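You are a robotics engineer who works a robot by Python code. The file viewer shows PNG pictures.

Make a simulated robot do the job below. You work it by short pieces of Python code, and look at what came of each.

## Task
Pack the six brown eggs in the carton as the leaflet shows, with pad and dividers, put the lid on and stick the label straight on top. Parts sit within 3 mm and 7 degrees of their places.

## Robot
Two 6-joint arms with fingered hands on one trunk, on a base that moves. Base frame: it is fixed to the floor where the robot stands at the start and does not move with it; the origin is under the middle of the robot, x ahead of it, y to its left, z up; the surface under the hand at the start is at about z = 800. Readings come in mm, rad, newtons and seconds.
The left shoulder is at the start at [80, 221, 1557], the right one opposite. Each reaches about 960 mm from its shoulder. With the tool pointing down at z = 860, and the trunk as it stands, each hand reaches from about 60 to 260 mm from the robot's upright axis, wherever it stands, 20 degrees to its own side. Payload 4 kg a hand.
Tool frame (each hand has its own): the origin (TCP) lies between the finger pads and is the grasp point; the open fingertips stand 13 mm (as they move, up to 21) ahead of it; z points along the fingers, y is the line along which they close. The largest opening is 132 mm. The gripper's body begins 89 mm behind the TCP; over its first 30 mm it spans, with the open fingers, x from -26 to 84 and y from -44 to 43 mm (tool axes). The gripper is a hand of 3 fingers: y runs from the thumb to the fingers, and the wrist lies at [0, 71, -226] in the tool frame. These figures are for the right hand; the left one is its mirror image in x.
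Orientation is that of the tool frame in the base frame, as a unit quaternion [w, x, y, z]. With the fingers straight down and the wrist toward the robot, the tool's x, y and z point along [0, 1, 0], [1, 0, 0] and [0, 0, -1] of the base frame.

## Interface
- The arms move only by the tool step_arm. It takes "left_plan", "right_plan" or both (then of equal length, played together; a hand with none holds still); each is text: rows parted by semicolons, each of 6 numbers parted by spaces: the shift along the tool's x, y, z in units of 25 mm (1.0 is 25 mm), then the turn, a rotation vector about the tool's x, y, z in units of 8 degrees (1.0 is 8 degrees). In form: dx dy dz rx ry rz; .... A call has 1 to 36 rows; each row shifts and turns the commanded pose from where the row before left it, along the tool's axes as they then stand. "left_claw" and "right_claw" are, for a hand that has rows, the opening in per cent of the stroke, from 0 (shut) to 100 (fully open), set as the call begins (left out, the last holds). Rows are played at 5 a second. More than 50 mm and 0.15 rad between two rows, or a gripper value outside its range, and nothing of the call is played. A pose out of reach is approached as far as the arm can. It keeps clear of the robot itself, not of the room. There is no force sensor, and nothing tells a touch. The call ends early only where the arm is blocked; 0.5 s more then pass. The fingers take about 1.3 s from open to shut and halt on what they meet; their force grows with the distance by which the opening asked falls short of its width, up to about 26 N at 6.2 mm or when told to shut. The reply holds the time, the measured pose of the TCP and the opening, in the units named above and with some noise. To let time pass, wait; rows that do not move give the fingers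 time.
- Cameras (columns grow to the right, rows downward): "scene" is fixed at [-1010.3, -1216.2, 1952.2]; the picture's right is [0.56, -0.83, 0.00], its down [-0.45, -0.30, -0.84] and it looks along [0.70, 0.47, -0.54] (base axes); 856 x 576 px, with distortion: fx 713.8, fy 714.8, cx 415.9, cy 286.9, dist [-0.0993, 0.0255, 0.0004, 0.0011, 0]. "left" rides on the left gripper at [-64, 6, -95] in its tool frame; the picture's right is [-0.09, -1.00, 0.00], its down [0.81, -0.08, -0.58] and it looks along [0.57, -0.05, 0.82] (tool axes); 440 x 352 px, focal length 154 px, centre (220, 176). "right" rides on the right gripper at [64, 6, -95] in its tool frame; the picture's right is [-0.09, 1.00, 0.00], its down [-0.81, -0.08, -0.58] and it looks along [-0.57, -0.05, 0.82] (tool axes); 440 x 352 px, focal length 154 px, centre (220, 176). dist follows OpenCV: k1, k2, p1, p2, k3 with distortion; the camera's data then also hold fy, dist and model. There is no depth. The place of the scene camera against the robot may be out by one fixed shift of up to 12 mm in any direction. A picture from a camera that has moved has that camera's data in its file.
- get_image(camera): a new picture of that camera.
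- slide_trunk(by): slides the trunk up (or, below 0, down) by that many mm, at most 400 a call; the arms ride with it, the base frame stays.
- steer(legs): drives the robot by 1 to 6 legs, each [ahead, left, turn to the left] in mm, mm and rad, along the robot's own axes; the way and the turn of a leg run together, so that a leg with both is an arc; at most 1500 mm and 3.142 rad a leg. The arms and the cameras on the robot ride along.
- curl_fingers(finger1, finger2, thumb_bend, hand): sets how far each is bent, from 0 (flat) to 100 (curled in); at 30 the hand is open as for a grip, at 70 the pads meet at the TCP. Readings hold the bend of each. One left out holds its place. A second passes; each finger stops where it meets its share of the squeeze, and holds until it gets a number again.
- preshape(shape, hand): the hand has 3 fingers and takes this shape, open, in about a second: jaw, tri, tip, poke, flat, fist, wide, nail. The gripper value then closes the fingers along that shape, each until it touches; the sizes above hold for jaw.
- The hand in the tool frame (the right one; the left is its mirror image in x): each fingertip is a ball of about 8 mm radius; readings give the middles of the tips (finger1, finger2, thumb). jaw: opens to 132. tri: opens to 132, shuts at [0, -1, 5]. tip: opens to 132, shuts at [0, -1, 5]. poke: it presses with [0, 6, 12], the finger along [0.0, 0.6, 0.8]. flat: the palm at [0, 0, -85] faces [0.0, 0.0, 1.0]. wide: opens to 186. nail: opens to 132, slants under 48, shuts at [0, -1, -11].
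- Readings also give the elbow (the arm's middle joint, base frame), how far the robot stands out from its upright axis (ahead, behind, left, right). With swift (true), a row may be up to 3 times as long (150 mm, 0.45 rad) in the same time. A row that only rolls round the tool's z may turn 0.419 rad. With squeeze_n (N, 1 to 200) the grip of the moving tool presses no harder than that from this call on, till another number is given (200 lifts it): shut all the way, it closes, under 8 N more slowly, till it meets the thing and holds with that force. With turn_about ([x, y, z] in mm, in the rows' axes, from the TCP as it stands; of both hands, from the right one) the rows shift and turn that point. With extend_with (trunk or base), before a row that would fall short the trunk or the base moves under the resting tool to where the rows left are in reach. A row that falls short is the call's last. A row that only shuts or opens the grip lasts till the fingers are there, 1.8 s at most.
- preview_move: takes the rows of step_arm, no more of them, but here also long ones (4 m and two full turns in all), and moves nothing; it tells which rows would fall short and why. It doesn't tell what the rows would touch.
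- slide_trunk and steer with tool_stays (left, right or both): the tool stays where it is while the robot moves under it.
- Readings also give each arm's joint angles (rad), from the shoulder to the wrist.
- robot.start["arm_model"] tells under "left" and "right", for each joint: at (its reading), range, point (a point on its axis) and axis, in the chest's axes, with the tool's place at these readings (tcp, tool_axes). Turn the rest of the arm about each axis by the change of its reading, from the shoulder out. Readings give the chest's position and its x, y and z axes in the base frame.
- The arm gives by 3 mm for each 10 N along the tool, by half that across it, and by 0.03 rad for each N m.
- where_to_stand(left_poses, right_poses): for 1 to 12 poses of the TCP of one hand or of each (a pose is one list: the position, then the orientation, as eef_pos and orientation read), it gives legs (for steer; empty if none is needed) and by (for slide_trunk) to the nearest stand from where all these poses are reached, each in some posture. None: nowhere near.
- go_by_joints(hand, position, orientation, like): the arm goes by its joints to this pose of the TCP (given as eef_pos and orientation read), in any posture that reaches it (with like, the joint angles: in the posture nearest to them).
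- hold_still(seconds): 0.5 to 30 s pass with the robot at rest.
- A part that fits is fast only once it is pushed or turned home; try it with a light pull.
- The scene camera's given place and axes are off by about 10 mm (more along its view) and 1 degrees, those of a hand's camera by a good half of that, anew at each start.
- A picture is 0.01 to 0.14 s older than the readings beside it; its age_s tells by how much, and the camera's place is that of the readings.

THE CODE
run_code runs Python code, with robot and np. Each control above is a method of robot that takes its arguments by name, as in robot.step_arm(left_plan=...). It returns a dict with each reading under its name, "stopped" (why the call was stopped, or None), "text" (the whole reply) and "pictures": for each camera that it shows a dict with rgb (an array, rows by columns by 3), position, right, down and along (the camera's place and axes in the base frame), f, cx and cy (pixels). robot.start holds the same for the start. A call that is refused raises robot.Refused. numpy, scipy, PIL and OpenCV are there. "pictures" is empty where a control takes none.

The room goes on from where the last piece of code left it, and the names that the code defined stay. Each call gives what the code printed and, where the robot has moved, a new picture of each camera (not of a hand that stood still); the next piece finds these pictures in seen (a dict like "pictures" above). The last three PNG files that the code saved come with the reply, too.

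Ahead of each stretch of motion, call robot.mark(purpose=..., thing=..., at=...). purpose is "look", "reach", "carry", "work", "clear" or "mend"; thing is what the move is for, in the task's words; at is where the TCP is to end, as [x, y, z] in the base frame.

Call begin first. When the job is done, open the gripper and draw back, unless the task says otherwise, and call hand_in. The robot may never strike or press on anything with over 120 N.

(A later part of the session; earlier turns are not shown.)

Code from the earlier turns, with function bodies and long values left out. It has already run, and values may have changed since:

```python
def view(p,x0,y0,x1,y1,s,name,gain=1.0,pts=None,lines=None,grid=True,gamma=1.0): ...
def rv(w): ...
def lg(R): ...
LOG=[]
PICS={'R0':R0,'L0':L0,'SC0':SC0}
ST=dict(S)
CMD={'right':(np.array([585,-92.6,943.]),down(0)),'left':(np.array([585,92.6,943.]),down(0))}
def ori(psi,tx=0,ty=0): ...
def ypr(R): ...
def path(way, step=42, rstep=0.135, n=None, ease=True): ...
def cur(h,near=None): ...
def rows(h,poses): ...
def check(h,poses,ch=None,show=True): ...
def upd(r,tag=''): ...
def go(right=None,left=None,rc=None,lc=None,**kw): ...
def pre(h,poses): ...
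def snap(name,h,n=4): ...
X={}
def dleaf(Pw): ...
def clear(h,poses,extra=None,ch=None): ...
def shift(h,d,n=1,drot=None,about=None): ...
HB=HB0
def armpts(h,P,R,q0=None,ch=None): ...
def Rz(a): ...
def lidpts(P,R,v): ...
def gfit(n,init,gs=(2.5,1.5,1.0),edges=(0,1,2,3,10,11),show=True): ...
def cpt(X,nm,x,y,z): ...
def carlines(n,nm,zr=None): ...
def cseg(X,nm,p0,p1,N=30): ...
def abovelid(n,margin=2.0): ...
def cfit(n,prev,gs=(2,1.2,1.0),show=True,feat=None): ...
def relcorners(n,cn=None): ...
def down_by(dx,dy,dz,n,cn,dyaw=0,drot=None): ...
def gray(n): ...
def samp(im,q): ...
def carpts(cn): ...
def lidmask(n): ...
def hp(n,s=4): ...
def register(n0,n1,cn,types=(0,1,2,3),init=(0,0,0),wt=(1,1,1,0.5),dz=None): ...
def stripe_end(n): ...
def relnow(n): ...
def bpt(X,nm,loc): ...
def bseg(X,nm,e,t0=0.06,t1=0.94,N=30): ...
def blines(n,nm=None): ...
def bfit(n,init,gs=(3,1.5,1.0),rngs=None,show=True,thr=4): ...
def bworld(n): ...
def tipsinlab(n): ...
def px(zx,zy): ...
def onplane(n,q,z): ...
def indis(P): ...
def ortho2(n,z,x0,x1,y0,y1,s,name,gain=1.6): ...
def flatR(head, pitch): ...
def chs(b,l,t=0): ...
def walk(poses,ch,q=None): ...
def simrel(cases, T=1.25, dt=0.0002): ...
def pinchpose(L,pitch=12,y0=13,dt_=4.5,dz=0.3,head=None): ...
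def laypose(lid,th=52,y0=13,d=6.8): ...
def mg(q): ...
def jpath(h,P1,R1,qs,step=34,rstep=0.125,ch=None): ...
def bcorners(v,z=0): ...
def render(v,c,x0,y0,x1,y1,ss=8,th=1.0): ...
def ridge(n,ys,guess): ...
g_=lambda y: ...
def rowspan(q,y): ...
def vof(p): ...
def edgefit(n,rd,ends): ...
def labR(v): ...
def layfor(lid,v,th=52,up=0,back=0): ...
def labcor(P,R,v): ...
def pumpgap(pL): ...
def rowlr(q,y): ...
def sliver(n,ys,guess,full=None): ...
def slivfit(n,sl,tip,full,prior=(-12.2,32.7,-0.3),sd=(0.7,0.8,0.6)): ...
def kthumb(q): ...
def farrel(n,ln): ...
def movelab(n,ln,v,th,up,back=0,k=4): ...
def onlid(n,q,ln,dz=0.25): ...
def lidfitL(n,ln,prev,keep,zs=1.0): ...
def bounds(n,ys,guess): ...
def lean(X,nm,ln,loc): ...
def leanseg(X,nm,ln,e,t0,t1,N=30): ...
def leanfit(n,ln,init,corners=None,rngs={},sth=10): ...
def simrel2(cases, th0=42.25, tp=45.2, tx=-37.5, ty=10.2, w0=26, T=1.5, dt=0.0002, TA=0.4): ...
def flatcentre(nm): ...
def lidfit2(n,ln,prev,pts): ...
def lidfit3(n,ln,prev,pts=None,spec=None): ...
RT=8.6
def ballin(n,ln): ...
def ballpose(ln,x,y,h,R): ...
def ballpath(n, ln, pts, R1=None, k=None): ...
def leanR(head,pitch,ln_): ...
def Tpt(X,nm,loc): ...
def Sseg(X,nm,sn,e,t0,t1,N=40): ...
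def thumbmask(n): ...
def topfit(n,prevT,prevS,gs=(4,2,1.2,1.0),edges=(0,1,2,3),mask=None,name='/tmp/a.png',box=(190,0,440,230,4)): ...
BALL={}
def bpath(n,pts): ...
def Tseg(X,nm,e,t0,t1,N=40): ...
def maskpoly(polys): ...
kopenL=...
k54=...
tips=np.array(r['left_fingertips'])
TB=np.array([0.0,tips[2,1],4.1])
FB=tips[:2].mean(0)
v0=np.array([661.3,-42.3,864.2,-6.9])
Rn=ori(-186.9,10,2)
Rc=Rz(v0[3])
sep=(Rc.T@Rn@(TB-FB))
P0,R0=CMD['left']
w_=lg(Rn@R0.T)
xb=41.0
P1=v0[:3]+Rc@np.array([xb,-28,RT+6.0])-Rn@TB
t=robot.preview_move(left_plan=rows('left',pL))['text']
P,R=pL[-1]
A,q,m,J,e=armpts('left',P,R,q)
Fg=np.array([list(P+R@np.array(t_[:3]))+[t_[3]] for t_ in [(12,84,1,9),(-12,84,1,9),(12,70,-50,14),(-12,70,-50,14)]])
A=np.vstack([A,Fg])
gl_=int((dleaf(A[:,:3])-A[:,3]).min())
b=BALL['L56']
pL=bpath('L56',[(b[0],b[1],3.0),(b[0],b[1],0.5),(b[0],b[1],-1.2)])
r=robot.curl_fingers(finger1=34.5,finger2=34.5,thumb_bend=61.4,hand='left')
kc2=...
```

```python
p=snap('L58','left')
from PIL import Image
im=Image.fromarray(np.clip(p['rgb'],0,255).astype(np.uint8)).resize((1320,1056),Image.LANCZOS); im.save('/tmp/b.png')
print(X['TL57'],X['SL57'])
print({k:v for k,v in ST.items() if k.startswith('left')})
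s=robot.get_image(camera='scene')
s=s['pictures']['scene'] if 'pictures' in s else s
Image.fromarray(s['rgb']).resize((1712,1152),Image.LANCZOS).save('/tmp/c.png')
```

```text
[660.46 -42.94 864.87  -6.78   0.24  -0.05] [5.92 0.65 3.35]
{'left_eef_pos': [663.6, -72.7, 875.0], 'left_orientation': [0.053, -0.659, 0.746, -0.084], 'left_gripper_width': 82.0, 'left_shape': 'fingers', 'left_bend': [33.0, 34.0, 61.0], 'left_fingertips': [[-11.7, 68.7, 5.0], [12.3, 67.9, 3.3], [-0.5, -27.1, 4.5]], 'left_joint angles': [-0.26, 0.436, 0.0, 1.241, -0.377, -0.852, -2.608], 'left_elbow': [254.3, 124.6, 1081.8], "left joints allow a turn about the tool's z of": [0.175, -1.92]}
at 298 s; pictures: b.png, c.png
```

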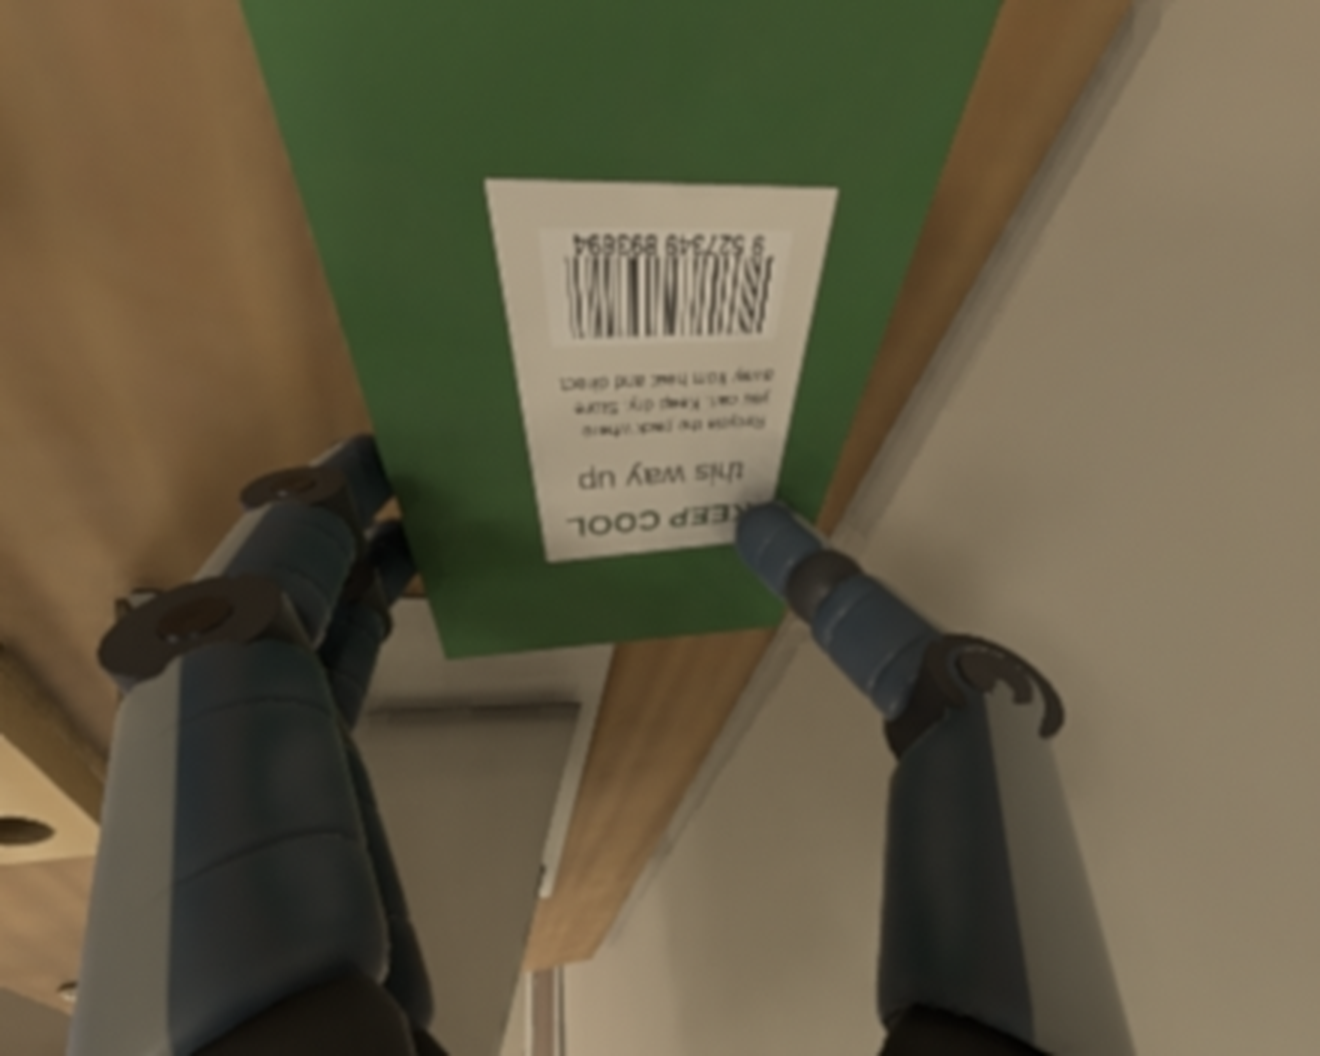

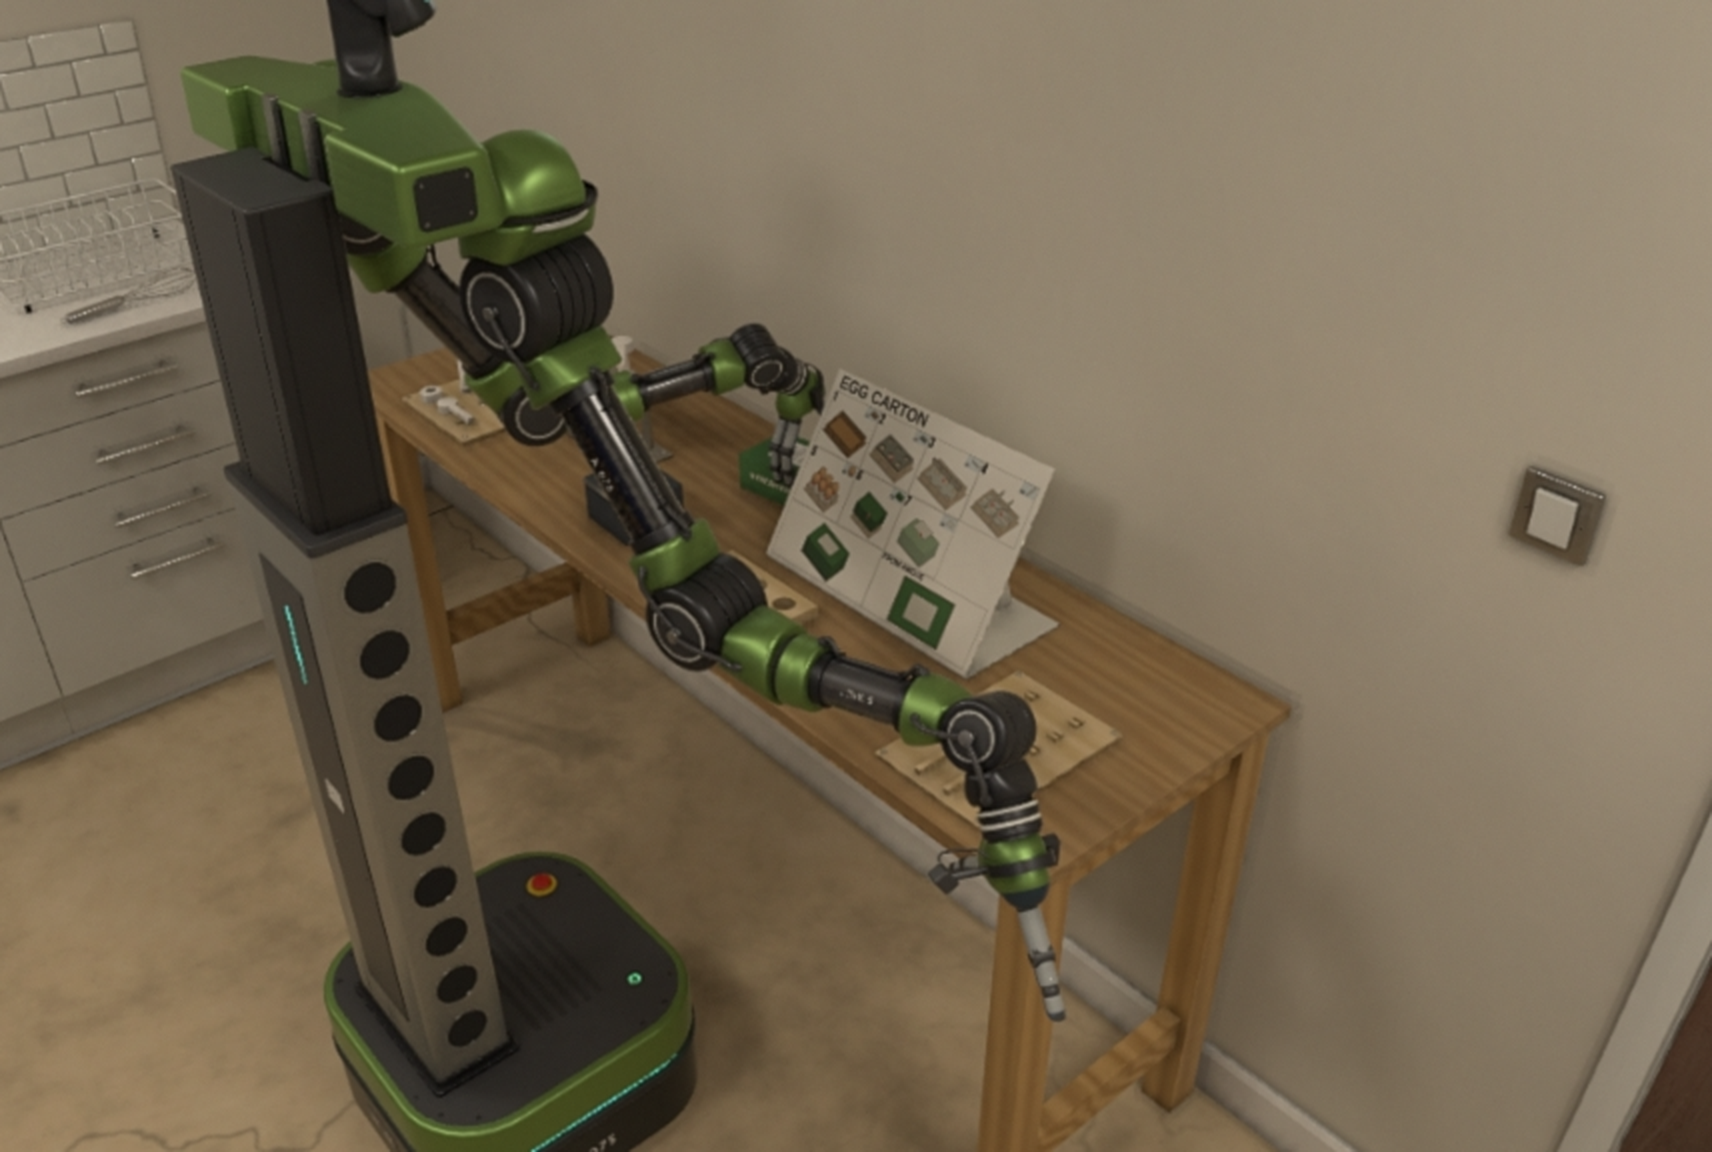

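```python
robot.mark(purpose='mend',thing='label',at=[663.6,-72.7,875.0])
r=robot.curl_fingers(finger1=37.5,finger2=37.5,thumb_bend=64.5,hand='left'); upd(r)
print({k:v for k,v in ST.items() if k.startswith('left')}, r['stopped'])
snap('L59','left')
topfit('L59',X['TL57'],X['SL57'],mask=k54,box=(100,0,340,240,4))
```

```text
{'left_eef_pos': [663.1, -71.9, 876.5], 'left_orientation': [0.053, -0.658, 0.747, -0.086], 'left_gripper_width': 80.3, 'left_shape': 'fingers', 'left_bend': [34.0, 34.0, 61.0], 'left_fingertips': [[-12.4, 68.1, 3.8], [11.6, 67.2, 4.2], [0.2, -27.1, 5.5]], 'left_joint angles': [-0.262, 0.435, 0.0, 1.244, -0.379, -0.85, -2.608], 'left_elbow': [252.8, 123.1, 1083.3], "left joints allow a turn about the tool's z of": [0.175, -1.92]} None
rms 0.2 {}
TL59 [661.17 -42.53 865.1   -6.93   0.19   0.19] +- [0.12 0.32 0.1  0.14 0.12 0.19]
SL59 [6.05 0.7  3.02] +- [0.12 0.31 0.18]
labs [30.33 40.42] +- [0.03 0.03]
thumb bottom [ 42.63 -28.91   5.31]
at 299 s; pictures: scene, a.png
```

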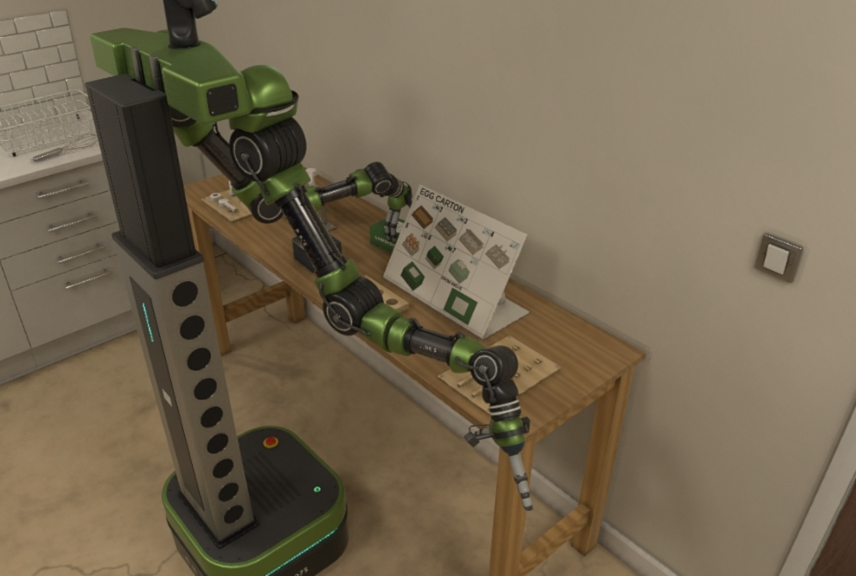

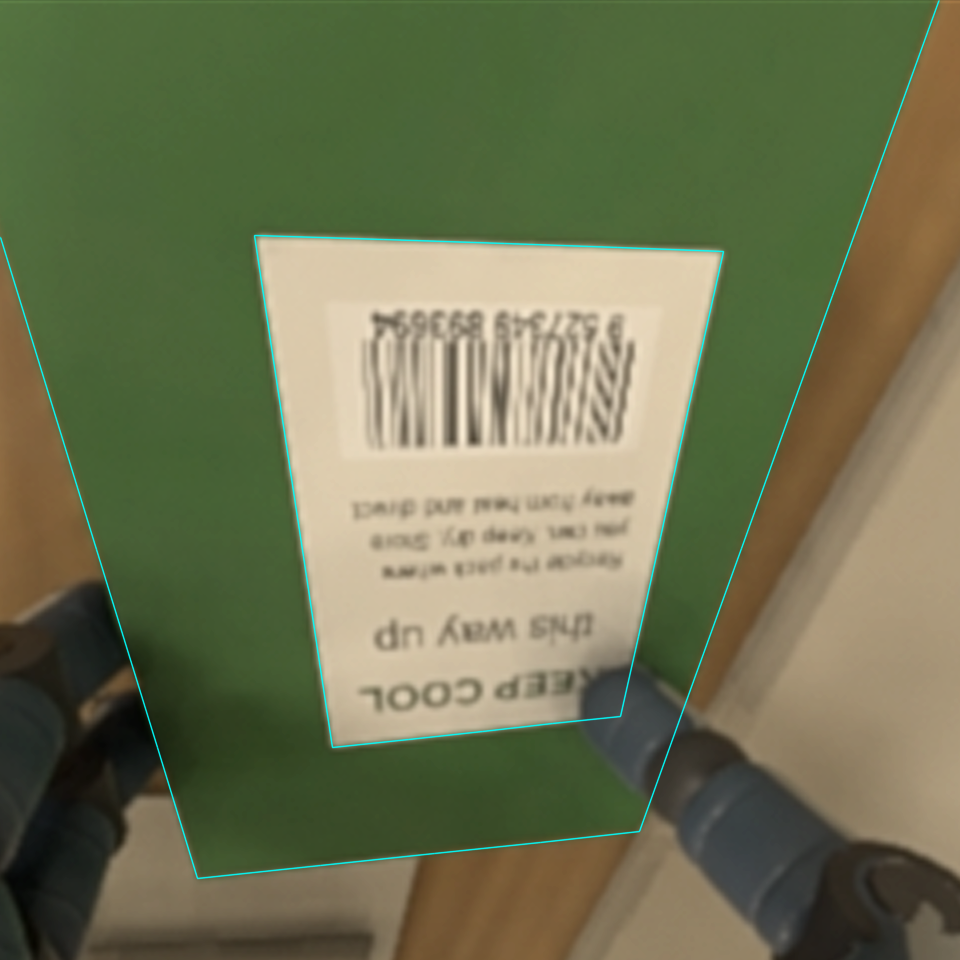

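```python
print(CMD['left'][0], cur('left',-190), ST['left_eef_pos'])
for t,r_,c in LOG[-14:]:
    print(r_.get('time'), r_.get('left_eef_pos'), c['left'][0].round(1), r_.get('left_bend'), r_.get('left_fingertips'), r_.get('left_shape'))
view(PICS['L59'],220,140,320,220,10,'/tmp/a.png',gain=1.6,grid=False)
```

```text
[661.78 -70.42 868.76] [np.float64(661.7760594586161), np.float64(-70.41775160254525), np.float64(868.7585199491126), np.float64(-186.89999999999998), np.float64(9.999999999999998), np.float64(2.0000000000000027)] [663.1, -71.9, 876.5]
None [663.5, -42.6, 887.0] [664.1 -41.5 886.3] [47.0, 60.0, 54.0] [[-12.3, 45.7, 6.4], [12.3, 24.8, 4.8], [0.4, -35.4, 4.0]] fingers
None [632.2, -71.5, 882.5] [633.7 -71.5 882.2] [30.0, 30.0, 31.0] [[-11.8, 73.9, 5.2], [11.4, 74.0, 5.3], [-0.7, -74.7, 4.4]] jaw
None [625.8, -71.2, 878.0] [625.3 -70.5 879.2] [30.0, 30.0, 31.0] [[-11.8, 73.9, 5.2], [11.4, 74.0, 5.3], [-0.7, -74.7, 4.4]] jaw
None [623.5, -70.8, 876.5] [625.6 -70.6 876.6] [30.0, 30.0, 26.0] [[-11.8, 73.9, 5.2], [11.4, 74.0, 5.3], [0.2, -75.8, 3.7]] jaw
None [670.8, -67.5, 888.0] [671.9 -66.6 889.5] [54.0, 54.0, 53.0] [[-12.1, 35.2, 5.3], [11.7, 34.5, 4.9], [0.1, -36.6, 4.0]] jaw
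None [663.4, -65.3, 886.2] [661.5 -65.4 883.4] [54.0, 54.0, 54.0] [[-12.1, 35.2, 5.3], [11.7, 34.5, 4.9], [-0.9, -36.7, 4.7]] jaw
None [658.8, -64.7, 885.2] [658.  -65.  883.7] [54.0, 54.0, 53.0] [[-12.1, 35.2, 5.3], [11.7, 34.5, 4.9], [0.1, -37.1, 3.8]] jaw
None [670.4, -73.0, 893.9] [672.2 -72.8 893.7] [54.0, 54.0, 54.0] [[-12.1, 35.2, 5.3], [11.7, 34.5, 4.9], [0.0, -36.2, 3.5]] jaw
None [670.5, -73.1, 894.2] [672.2 -72.8 893.7] [31.0, 31.0, 59.0] [[-11.9, 72.5, 4.5], [12.1, 72.3, 3.4], [0.0, -25.9, 4.2]] fingers
None [670.5, -73.1, 894.2] [672.2 -72.8 893.7] [21.0, 21.0, 53.0] [[-12.4, 83.4, 1.0], [12.1, 84.2, 1.1], [0.2, -37.0, 4.2]] fingers
None [662.4, -71.0, 877.6] [661.8 -70.4 876.4] [21.0, 21.0, 53.0] [[-12.4, 83.4, 1.0], [12.1, 84.2, 1.1], [0.2, -37.0, 4.2]] fingers
None [661.7, -72.0, 871.0] [661.8 -70.4 868.8] [21.0, 21.0, 53.0] [[-12.4, 83.4, 1.0], [12.1, 84.2, 1.1], [-0.2, -38.1, 4.7]] fingers
None [663.6, -72.7, 875.0] [661.8 -70.4 868.8] [33.0, 34.0, 61.0] [[-11.7, 68.7, 5.0], [12.3, 67.9, 3.3], [-0.5, -27.1, 4.5]] fingers
None [663.1, -71.9, 876.5] [661.8 -70.4 868.8] [34.0, 34.0, 61.0] [[-12.4, 68.1, 3.8], [11.6, 67.2, 4.2], [0.2, -27.1, 5.5]] fingers
at 299 s; pictures: a.png
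```

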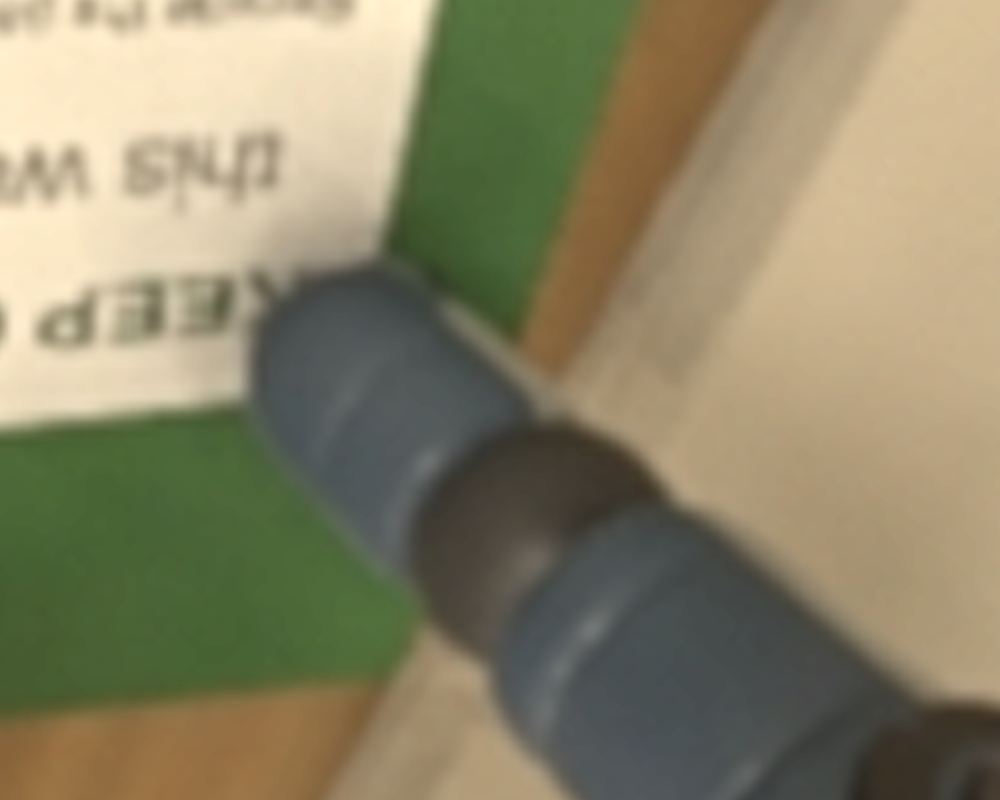

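```python
robot.mark(purpose='mend',thing='label',at=[661.8,-70.4,873.3])
r=go(left=shift('left',(0,0,4.5),4))
print({k:v for k,v in ST.items() if k in('left_eef_pos','left_bend','left_fingertips','left_shape')})
snap('L60','left')
topfit('L60',X['TL59'],X['SL59'],mask=k54,box=(100,0,340,240,4))
view(PICS['L60'],220,140,320,220,10,'/tmp/b.png',gain=1.6,grid=False)
```

```text
left t 300.0 meas [661.2 -71.3 876.7] [172.85  10.52   1.95] | meas-cmd [-0.58 -0.88  3.44] [-0.01 -0.53 -0.24] | w 59.3 bend [37.0, 37.0, 67.0] q [-0.26, 0.436, 0.0, 1.25, -0.367, -0.869, -2.618] chest [-47.5, 22.6, 1407.8] stopped None
{'left_eef_pos': [661.2, -71.3, 876.7], 'left_shape': 'fingers', 'left_bend': [37.0, 37.0, 67.0], 'left_fingertips': [[-11.9, 63.5, 4.8], [12.1, 62.8, 5.1], [-0.1, -11.0, 1.5]]}
rms 0.21 {}
TL60 [664.58 -42.83 864.67  -6.15   0.16   0.15] +- [0.12 0.32 0.1  0.15 0.13 0.18]
SL60 [6.13 0.97 3.57] +- [0.12 0.31 0.18]
labs [30.33 40.42] +- [0.03 0.03]
thumb bottom [ 36.78 -29.27   5.88]
at 300 s; pictures: scene, left, a.png, b.png
```

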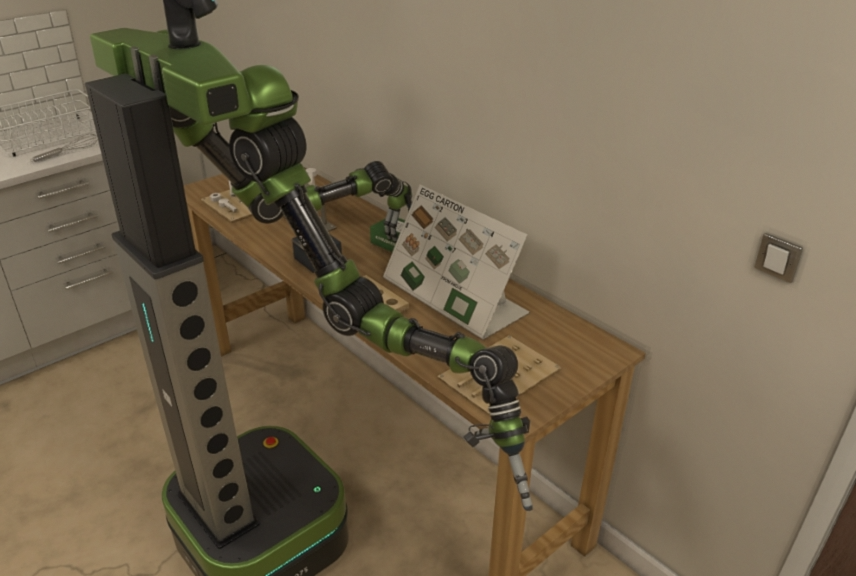

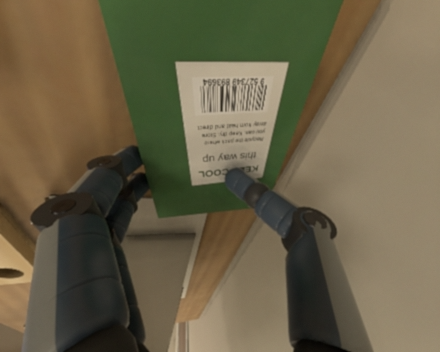

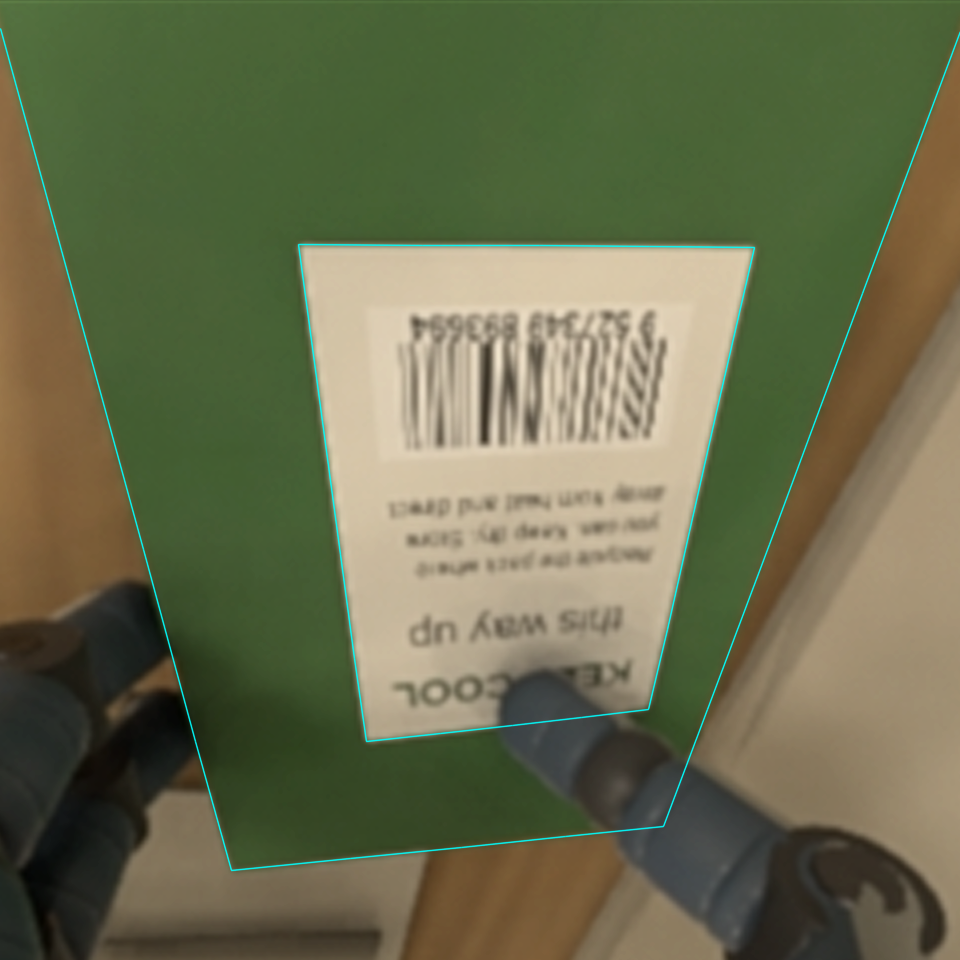

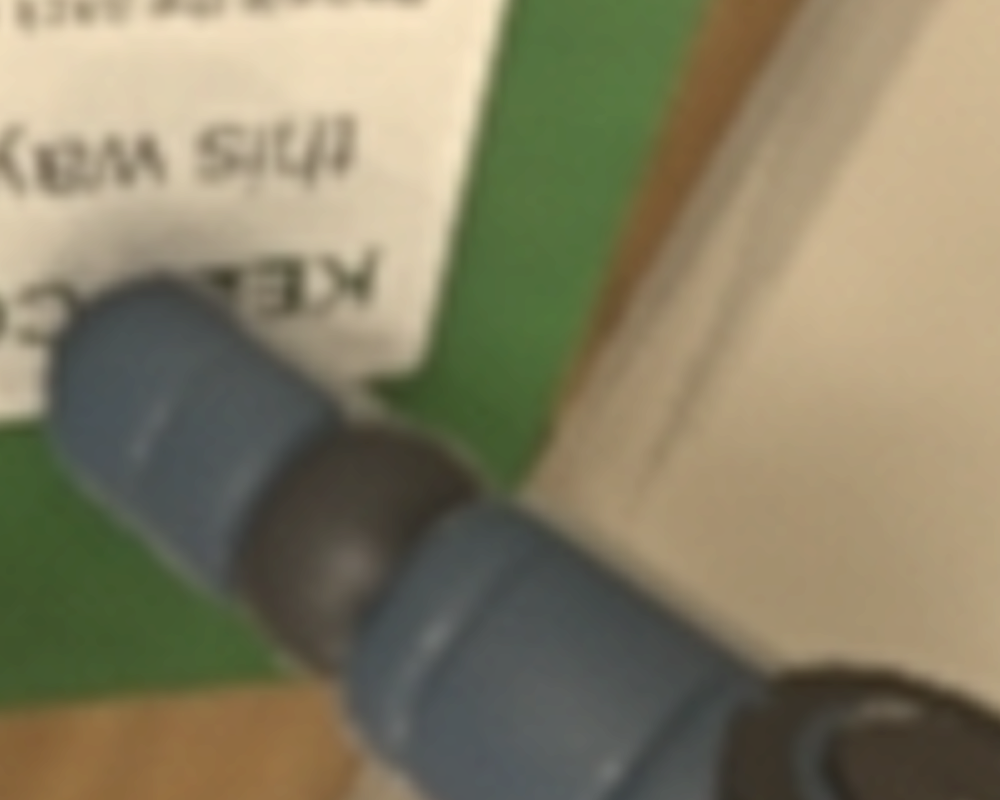

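```python
for i,(t,r_,c) in list(enumerate(LOG))[-45:]:
    print(i,r_.get('left_eef_pos'), c['left'][0].round(1), np.round(ypr(c['left'][1]),1), r_.get('left_bend'), r_.get('left_fingertips')[2] if r_.get('left_fingertips') else None, r_.get('left_shape'))
print([ (k,np.round(X[k],2)) for k in X if k.startswith('SL')])
print([k for k in X if 'lab' in k.lower()])
print({k:np.round(v,1) for k,v in BALL.items()})
```

```text
118 [667.3, -24.7, 872.7] [666.3 -24.2 869. ] [173.   -0.3  17.4] [38.0, 38.0, 40.0] [0.3, -59.0, 4.2] jaw
119 [667.4, -24.3, 872.1] [666.9 -24.3 872. ] [173.    0.4  17.4] [38.0, 38.0, 40.0] [0.3, -59.0, 4.2] jaw
120 [668.3, -25.7, 868.8] [667.  -24.3 868. ] [173.    0.4  17.4] [38.0, 38.0, 40.0] [0.3, -59.0, 4.2] jaw
121 [669.5, -24.4, 846.4] [667.8 -24.1 846.4] [173.   -0.5  17.7] [38.0, 38.0, 40.0] [0.3, -59.0, 4.2] jaw
122 [670.2, -25.2, 846.8] [667.8 -24.1 840.4] [173.   -0.5  17.7] [38.0, 38.0, 41.0] [0.3, -58.0, 3.9] jaw
123 [668.1, -16.5, 895.0] [667.8 -16.1 894.4] [174.  -0.  15.] [30.0, 30.0, 31.0] [0.3, -75.1, 4.2] jaw
124 [361.7, 142.6, 880.3] [360.8 142.6 880.4] [-116.8   -0.     0. ] [47.0, 47.0, 47.0] [0.3, -48.2, 3.6] jaw
125 [361.7, 142.5, 878.9] [360.8 142.6 879.1] [-116.8   -0.     0. ] [54.0, 53.0, 53.0] [0.5, -37.8, 4.2] jaw
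126 [360.6, 142.8, 887.4] [360.8 142.6 887.1] [-116.8   -0.     0. ] [54.0, 54.0, 53.0] [0.4, -35.5, 4.2] jaw
127 [143.8, 198.4, 887.6] [360.8 142.6 887.1] [-116.8   -0.     0. ] [54.0, 54.0, 53.0] [0.4, -35.5, 4.2] jaw
128 [322.6, 134.7, 999.5] [323.2 135.  998.7] [ -0.5 -78.    0. ] [62.0, 62.0, 62.0] [0.3, -21.6, 4.3] jaw
129 [323.6, 134.2, 890.0] [323.2 135.  998.7] [ -0.5 -78.    0. ] [62.0, 62.0, 62.0] [0.3, -21.6, 4.3] jaw
130 [367.4, 133.7, 879.2] [367.2 134.5 876.6] [ -0.6 -78.    0. ] [62.0, 62.0, 62.0] [0.3, -21.6, 4.3] jaw
131 [368.0, 133.8, 876.2] [367.2 134.5 874.2] [ -0.6 -78.    0. ] [70.0, 70.0, 71.0] [0.1, -8.4, 3.3] jaw
132 [364.8, 133.9, 918.0] [363.9 134.5 916.2] [ -0.6 -78.    0. ] [71.0, 71.0, 72.0] [0.1, -8.4, 3.3] jaw
133 [677.7, -38.6, 940.3] [679.  -37.9 940. ] [-92.4 -43.1  -2.1] [71.0, 71.0, 71.0] [-1.2, -7.5, 3.4] jaw
134 [678.0, -39.3, 926.2] [678.1 -37.7 926.4] [-97.4 -44.9   1. ] [71.0, 71.0, 71.0] [-1.2, -7.5, 3.4] jaw
135 [676.5, -36.8, 928.1] [677.1 -36.1 927. ] [-97.4 -44.9   1. ] [71.0, 71.0, 71.0] [-1.2, -7.5, 3.4] jaw
136 [676.6, -36.8, 928.3] [676.6 -36.1 926.8] [-97.4 -44.9   1. ] [63.0, 63.0, 62.0] [0.5, -21.0, 3.5] jaw
137 [675.6, -35.7, 927.1] [673.9 -34.9 926.8] [-97.4 -44.9   1. ] [63.0, 63.0, 62.0] [0.5, -21.0, 3.5] jaw
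138 [675.6, -35.4, 926.8] [673.9 -34.9 926.8] [-97.4 -44.9   1. ] [37.0, 37.0, 36.0] [-0.1, -65.1, 4.4] jaw
139 [696.2, -78.6, 916.8] [697.  -79.2 916.2] [-101.8  -34.5    9.5] [37.0, 37.0, 36.0] [-0.1, -65.1, 4.4] jaw
140 [691.7, -78.4, 915.6] [691.1 -77.7 911.8] [-101.8  -34.5    9.5] [37.0, 37.0, 37.0] [0.2, -64.2, 3.7] jaw
141 [690.8, -79.0, 915.8] [690.  -77.4 913.7] [-101.8  -34.5    9.5] [37.0, 37.0, 37.0] [1.1, -64.4, 4.5] jaw
142 [665.6, -152.3, 917.1] [ 665.8 -152.1  917.3] [-101.8  -34.5    9.5] [37.0, 37.0, 36.0] [1.1, -64.4, 4.5] jaw
143 [665.5, -142.9, 915.6] [ 665.6 -142.8  914.7] [-101.8  -34.5    9.5] [37.0, 37.0, 37.0] [-0.6, -62.3, 5.0] jaw
144 [665.8, -138.4, 916.5] [ 666.1 -138.8  915. ] [-101.8  -34.5    9.5] [37.0, 37.0, 37.0] [0.2, -64.1, 3.7] jaw
145 [665.5, -43.6, 905.7] [665.4 -42.2 906.2] [-176.   -0.    3.] [37.0, 37.0, 36.0] [0.2, -64.1, 3.7] jaw
146 [666.2, -42.0, 878.9] [664.7 -41.5 872.3] [-176.   -0.    3.] [47.0, 60.0, 54.0] [-0.6, -37.1, 3.9] jaw
147 [665.8, -42.2, 879.2] [664.7 -41.5 872.3] [-176.   -0.    3.] [47.0, 60.0, 54.0] [-0.4, -34.8, 4.2] fingers
148 [663.5, -42.6, 887.0] [664.1 -41.5 886.3] [-176.   -0.    3.] [47.0, 60.0, 54.0] [0.4, -35.4, 4.0] fingers
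149 [632.2, -71.5, 882.5] [633.7 -71.5 882.2] [-176.   -0.    3.] [30.0, 30.0, 31.0] [-0.7, -74.7, 4.4] jaw
150 [625.8, -71.2, 878.0] [625.3 -70.5 879.2] [-176.   -0.    3.] [30.0, 30.0, 31.0] [-0.7, -74.7, 4.4] jaw
151 [623.5, -70.8, 876.5] [625.6 -70.6 876.6] [-176.   -0.    3.] [30.0, 30.0, 26.0] [0.2, -75.8, 3.7] jaw
152 [670.8, -67.5, 888.0] [671.9 -66.6 889.5] [-180.   -9.    3.] [54.0, 54.0, 53.0] [0.1, -36.6, 4.0] jaw
153 [663.4, -65.3, 886.2] [661.5 -65.4 883.4] [-180.   -9.    3.] [54.0, 54.0, 54.0] [-0.9, -36.7, 4.7] jaw
154 [658.8, -64.7, 885.2] [658.  -65.  883.7] [-180.   -9.    3.] [54.0, 54.0, 53.0] [0.1, -37.1, 3.8] jaw
155 [670.4, -73.0, 893.9] [672.2 -72.8 893.7] [-180.   -9.    3.] [54.0, 54.0, 54.0] [0.0, -36.2, 3.5] jaw
156 [670.5, -73.1, 894.2] [672.2 -72.8 893.7] [-180.   -9.    3.] [31.0, 31.0, 59.0] [0.0, -25.9, 4.2] fingers
157 [670.5, -73.1, 894.2] [672.2 -72.8 893.7] [-180.   -9.    3.] [21.0, 21.0, 53.0] [0.2, -37.0, 4.2] fingers
158 [662.4, -71.0, 877.6] [661.8 -70.4 876.4] [173.1  10.    2. ] [21.0, 21.0, 53.0] [0.2, -37.0, 4.2] fingers
159 [661.7, -72.0, 871.0] [661.8 -70.4 868.8] [173.1  10.    2. ] [21.0, 21.0, 53.0] [-0.2, -38.1, 4.7] fingers
160 [663.6, -72.7, 875.0] [661.8 -70.4 868.8] [173.1  10.    2. ] [33.0, 34.0, 61.0] [-0.5, -27.1, 4.5] fingers
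161 [663.1, -71.9, 876.5] [661.8 -70.4 868.8] [173.1  10.    2. ] [34.0, 34.0, 61.0] [0.2, -27.1, 5.5] fingers
162 [661.2, -71.3, 876.7] [661.8 -70.4 873.3] [173.1  10.    2. ] [37.0, 37.0, 67.0] [-0.1, -11.0, 1.5] fingers
[('SL40', array([ 2.7 , -3.14, -3.48])), ('SL41', array([ 1.95, -3.08, -3.05])), ('SL42', array([ 0.84, -3.05, -2.11])), ('SL43', array([-0.28, -2.7 , -1.19])), ('SL44', array([-0.22, -2.61, -1.25])), ('SL45', array([-0.79,  0.05, -0.58])), ('SL46', array([-0.93,  0.34, -0.13])), ('SL47', array([5.97, 0.85, 3.64])), ('SL48', array([5.97, 0.87, 3.67])), ('SL49', array([6.14, 0.91, 3.67])), ('SL50', array([6.73, 1.25, 3.53])), ('SL51', array([6.77, 1.33, 3.39])), ('SL52', array([5.84, 0.56, 3.67])), ('SL53', array([5.91, 0.81, 3.7 ])), ('SL54', array([5.86, 0.8 , 3.59])), ('SL56', array([5.78, 0.63, 3.53])), ('SL57', array([5.92, 0.65, 3.35])), ('SL59', array([6.05, 0.7 , 3.02])), ('SL60', array([6.13, 0.97, 3.57]))]
['lab1', 'lab2', 'lab3', 'lab4', 'lab', 'labd', 'lab5', 'labs']
{'L40': array([40.6, 19.7,  3.9]), 'L41': array([37.2, 20.4,  2.2]), 'L42': array([35.6, 20.5,  2.9]), 'L43': array([ 18.9, -56.5,   5. ]), 'L44': array([ 16.7, -47.4,   3. ]), 'L45': array([ 16.7, -43.4,   3.8]), 'L46': array([64. , 12.3, 29.9]), 'L47': array([64.7, 13.8,  2.4]), 'L48': array([71.7, 15.3, 10.1]), 'L49': array([ 45.5, -17.7,   4.5]), 'L50': array([ 37.5, -17.4,   1.8]), 'L51': array([ 38.1, -18.1,  -0.5]), 'L52': array([ 43.7, -19.2,   7.6]), 'L53': array([ 35.6, -18.4,   3.6]), 'L54': array([ 34.3, -18.3,   2.8]), 'L56': array([ 40.8, -28.4,   6.5]), 'L57': array([ 43.6, -28.9,   4.8]), 'L59': array([ 42.6, -28.9,   5.3]), 'L60': array([ 36.8, -29.3,   5.9])}
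at 300 s; pictures: none, as the robot has not moved
```

```python
c0=cur('left',-190); print(np.round(c0,1))
T=X['TL60']; Rc=Rz(T[3]); ex=Rc[:,0]; ey=Rc[:,1]
P0=np.array(c0[:3])
p1=[(P0+[0,0,4],CMD['left'][1]),(P0+[0,0,9]-2*ex,CMD['left'][1])]
w0=list(P0+[0,0,9]-2*ex)+c0[3:]
Pe=T[:3]+0*ex-24*ey+[0,0,30]
w1=list(P0+[0,0,21]-3*ex)+[c0[3],6,2]
w2=list(Pe)+[-186.3,-4,2]
p1+=path([w0,w1,w2],step=12,rstep=.08)
print(len(p1)); check('left',p1); clear('left',p1); pre('left',p1)
for P,R in p1:
    tips=P+np.array(ST['left_fingertips'])@R.T
    print(((tips-T[:3])@Rc).round(1).tolist())
Pn=T[:3]+28*ex-22*ey+[0,0,2]
clear('left',[(Pn,ori(-186.3,-6,0))]); check('left',[(Pn,ori(-186.3,-6,0))])
print(HB)
```

```text
[ 661.8  -70.4  873.3 -186.9   10.     2. ]
7
left 7 0.38/6 0.37/6 0.36/6 0.32/6 0.30/6 0.28/6 0.28/6 [-0.21  0.61  0.    1.06 -0.21 -1.09 -2.72]
leaflet gap [51, 52, 52, 53, 53, 55, 57] wall gap 39.0
every row is in reach
left fingertips at the last pose, as now bent (base frame): [[600.0, -48.0, 894.0], [598.0, -72.0, 895.0], [672.0, -68.0, 892.0]]
[[-61.3, -15.2, -3.6], [-61.0, -39.2, -2.9], [11.3, -27.8, 13.0]]
[[-63.3, -15.2, 1.4], [-63.0, -39.2, 2.1], [9.3, -27.8, 18.0]]
[[-64.1, -15.2, 7.9], [-63.8, -39.2, 8.5], [8.8, -27.9, 22.9]]
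[[-65.4, -15.1, 18.6], [-65.1, -39.1, 19.2], [8.3, -27.8, 29.2]]
[[-65.5, -14.3, 23.2], [-65.0, -38.3, 23.8], [8.8, -26.7, 28.7]]
[[-64.4, -12.7, 27.7], [-63.7, -36.7, 28.2], [10.2, -24.8, 28.0]]
[[-63.7, -12.1, 29.2], [-63.0, -36.1, 29.7], [10.9, -24.0, 27.7]]
leaflet gap [44] wall gap 10.0
left 1 0.30/6! [-0.2   0.78  0.    0.69 -0.24 -0.93 -2.7 ]
[[   0.    0.    0.   22.]
 [   0.   55.  -45.   25.]
 [   0.  -55.  -45.   18.]
 [   0.    0. -115.   48.]
 [  72.    6. -100.   24.]
 [   0.   35. -175.   45.]
 [   0.   71. -226.   60.]]
at 300 s; pictures: scene
```

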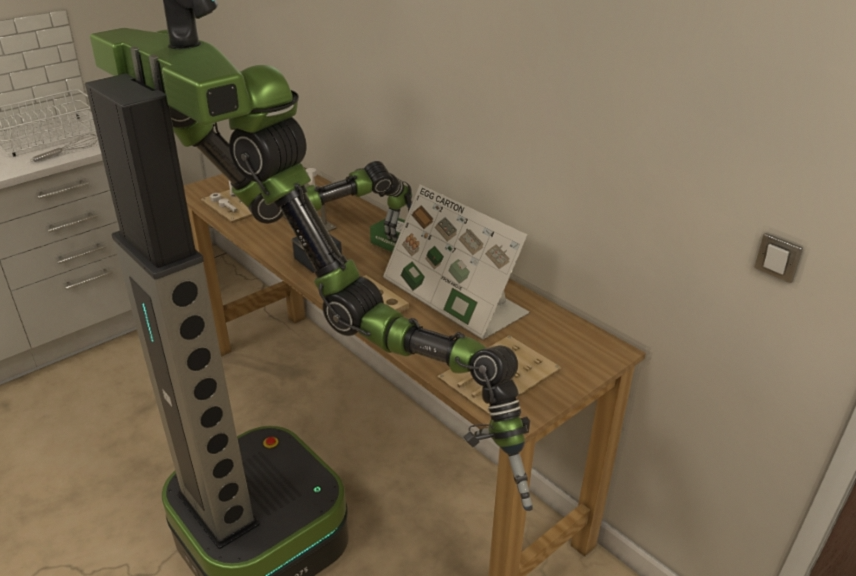

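```python
robot.mark(purpose='mend',thing='label',at=[round(float(v),1) for v in Pe])
r=go(left=p1)
r=robot.preshape(shape='nail',hand='left'); upd(r)
print({k:v for k,v in ST.items() if k in('left_eef_pos','left_bend','left_fingertips','left_shape','left_gripper_width')})
snap('L61','left')
topfit('L61',X['TL60'],X['SL60'],mask=kopenL,box=(100,0,340,240,4))
```

```text
left t 301.8 meas [661.2 -67.4 894.8] [173.84  -4.11   2.01] | meas-cmd [-0.8  -0.71  0.13] [0.   0.11 0.14] | w 52.4 bend [39.0, 37.0, 69.0] q [-0.216, 0.6, 0.0, 1.101, -0.208, -1.105, -2.724] chest [-46.5, 20.8, 1408.2] stopped None
{'left_eef_pos': [661.0, -67.5, 894.7], 'left_gripper_width': 131.4, 'left_shape': 'nail', 'left_bend': [30.0, 30.0, 30.0], 'left_fingertips': [[-12.0, 72.9, 5.3], [12.4, 74.4, 5.2], [-0.1, -72.6, 5.5]]}
rms 0.11 {}
TL61 [662.97 -42.69 864.25  -6.42   0.1    0.01] +- [0.12 0.31 0.12 0.1  0.14 0.2 ]
SL61 [5.85 0.62 3.65] +- [0.12 0.3  0.16]
labs [30.34 40.42] +- [0.03 0.03]
thumb bottom [ 37.62 -24.63  15.11]
at 303 s; pictures: scene, left, a.png
```

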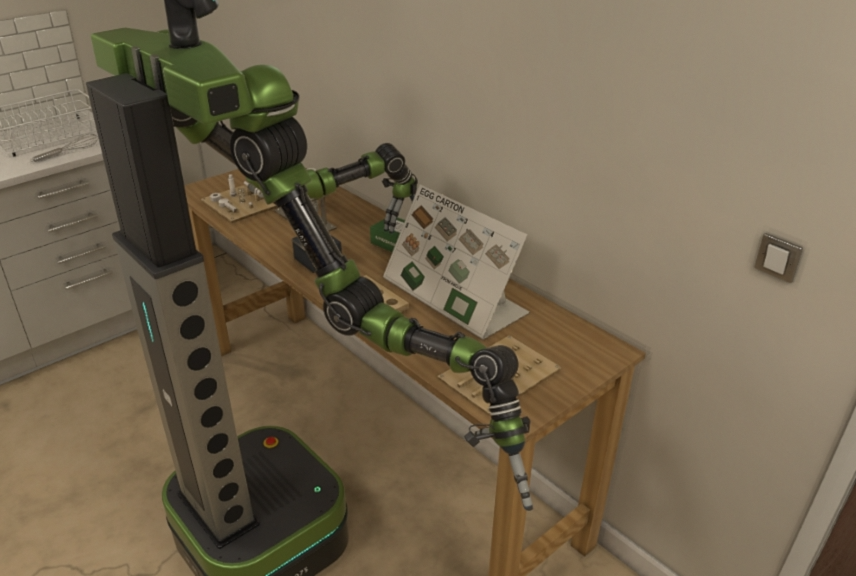

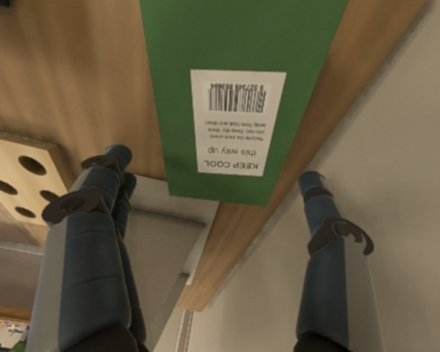

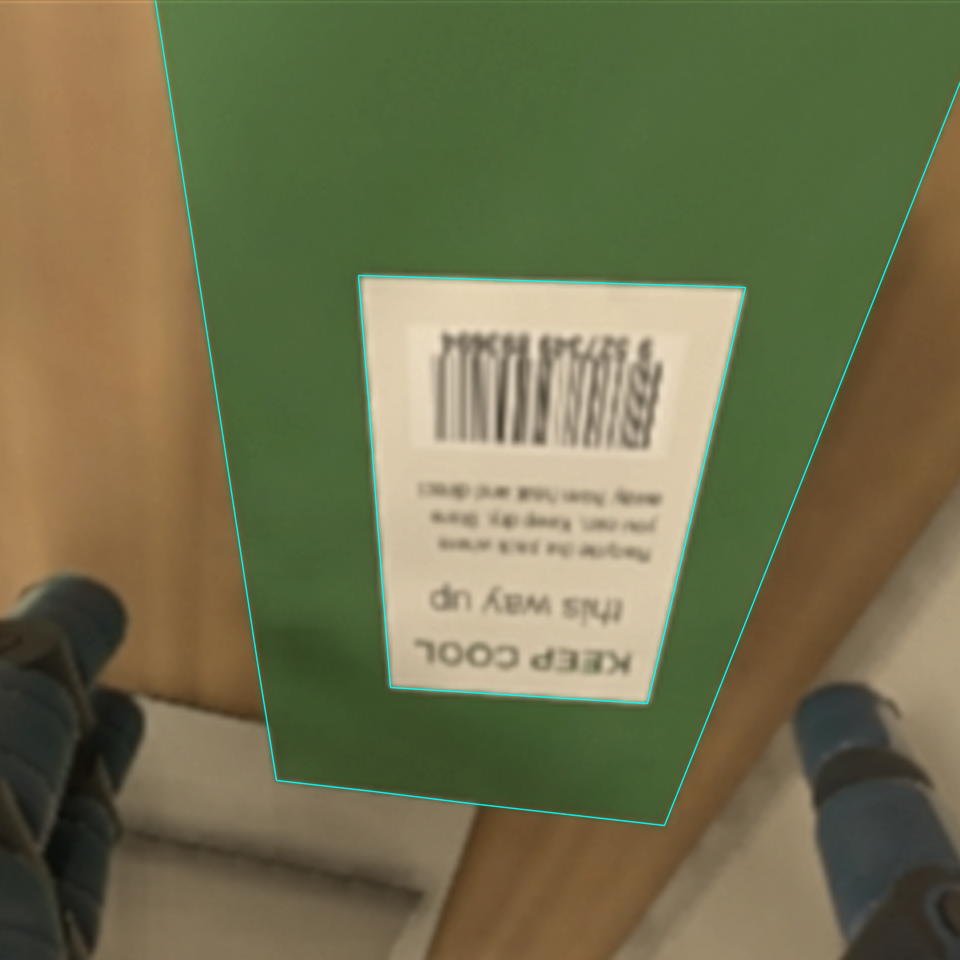

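```python
T=X['TL61']; Rc=Rz(T[3]); ex=Rc[:,0]; ey=Rc[:,1]
c0=cur('left',-190)
Pe=T[:3]+22*ex-20*ey+[0,0,24]
p2=path([c0,list(np.array(c0[:3])+3*ex)+c0[3:],list(Pe)+[-184.5,-6,0]],n=8)
check('left',p2); clear('left',p2)
robot.mark(purpose='mend',thing='label',at=[round(float(v),1) for v in Pe])
r=go(left=p2,lc=24)
print({k:v for k,v in ST.items() if k in('left_eef_pos','left_bend','left_fingertips','left_shape','left_gripper_width')})
p=snap('L62','left')
view(p,150,90,330,250,6,'/tmp/b.png',gain=1.6,grid=False)
```

```text
left 8 0.28/6 0.28/6 0.28/6 0.28/6 0.29/6 0.30/6 0.31/6 0.31/6 [-0.2   0.72  0.    0.86 -0.24 -1.04 -2.69]
leaflet gap [57, 58, 58, 57, 55, 54, 53, 52] wall gap 18.0
left t 304.9 meas [682.5 -66.1 888.6] [175.46  -5.76  -0.01] | meas-cmd [-0.1  -1.08  0.35] [-0.   -0.24 -0.04] | w 31.8 bend [66.0, 66.0, 48.0] q [-0.209, 0.702, 0.0, 0.909, -0.246, -1.059, -2.69] chest [-46.6, 20.8, 1408.2] stopped None
{'left_eef_pos': [682.5, -66.1, 888.6], 'left_gripper_width': 31.8, 'left_shape': 'nail', 'left_bend': [66.0, 66.0, 48.0], 'left_fingertips': [[-11.6, 23.8, -11.8], [12.4, 22.7, -12.6], [-0.2, -22.7, -12.3]]}
at 305 s; pictures: scene, left, b.png
```

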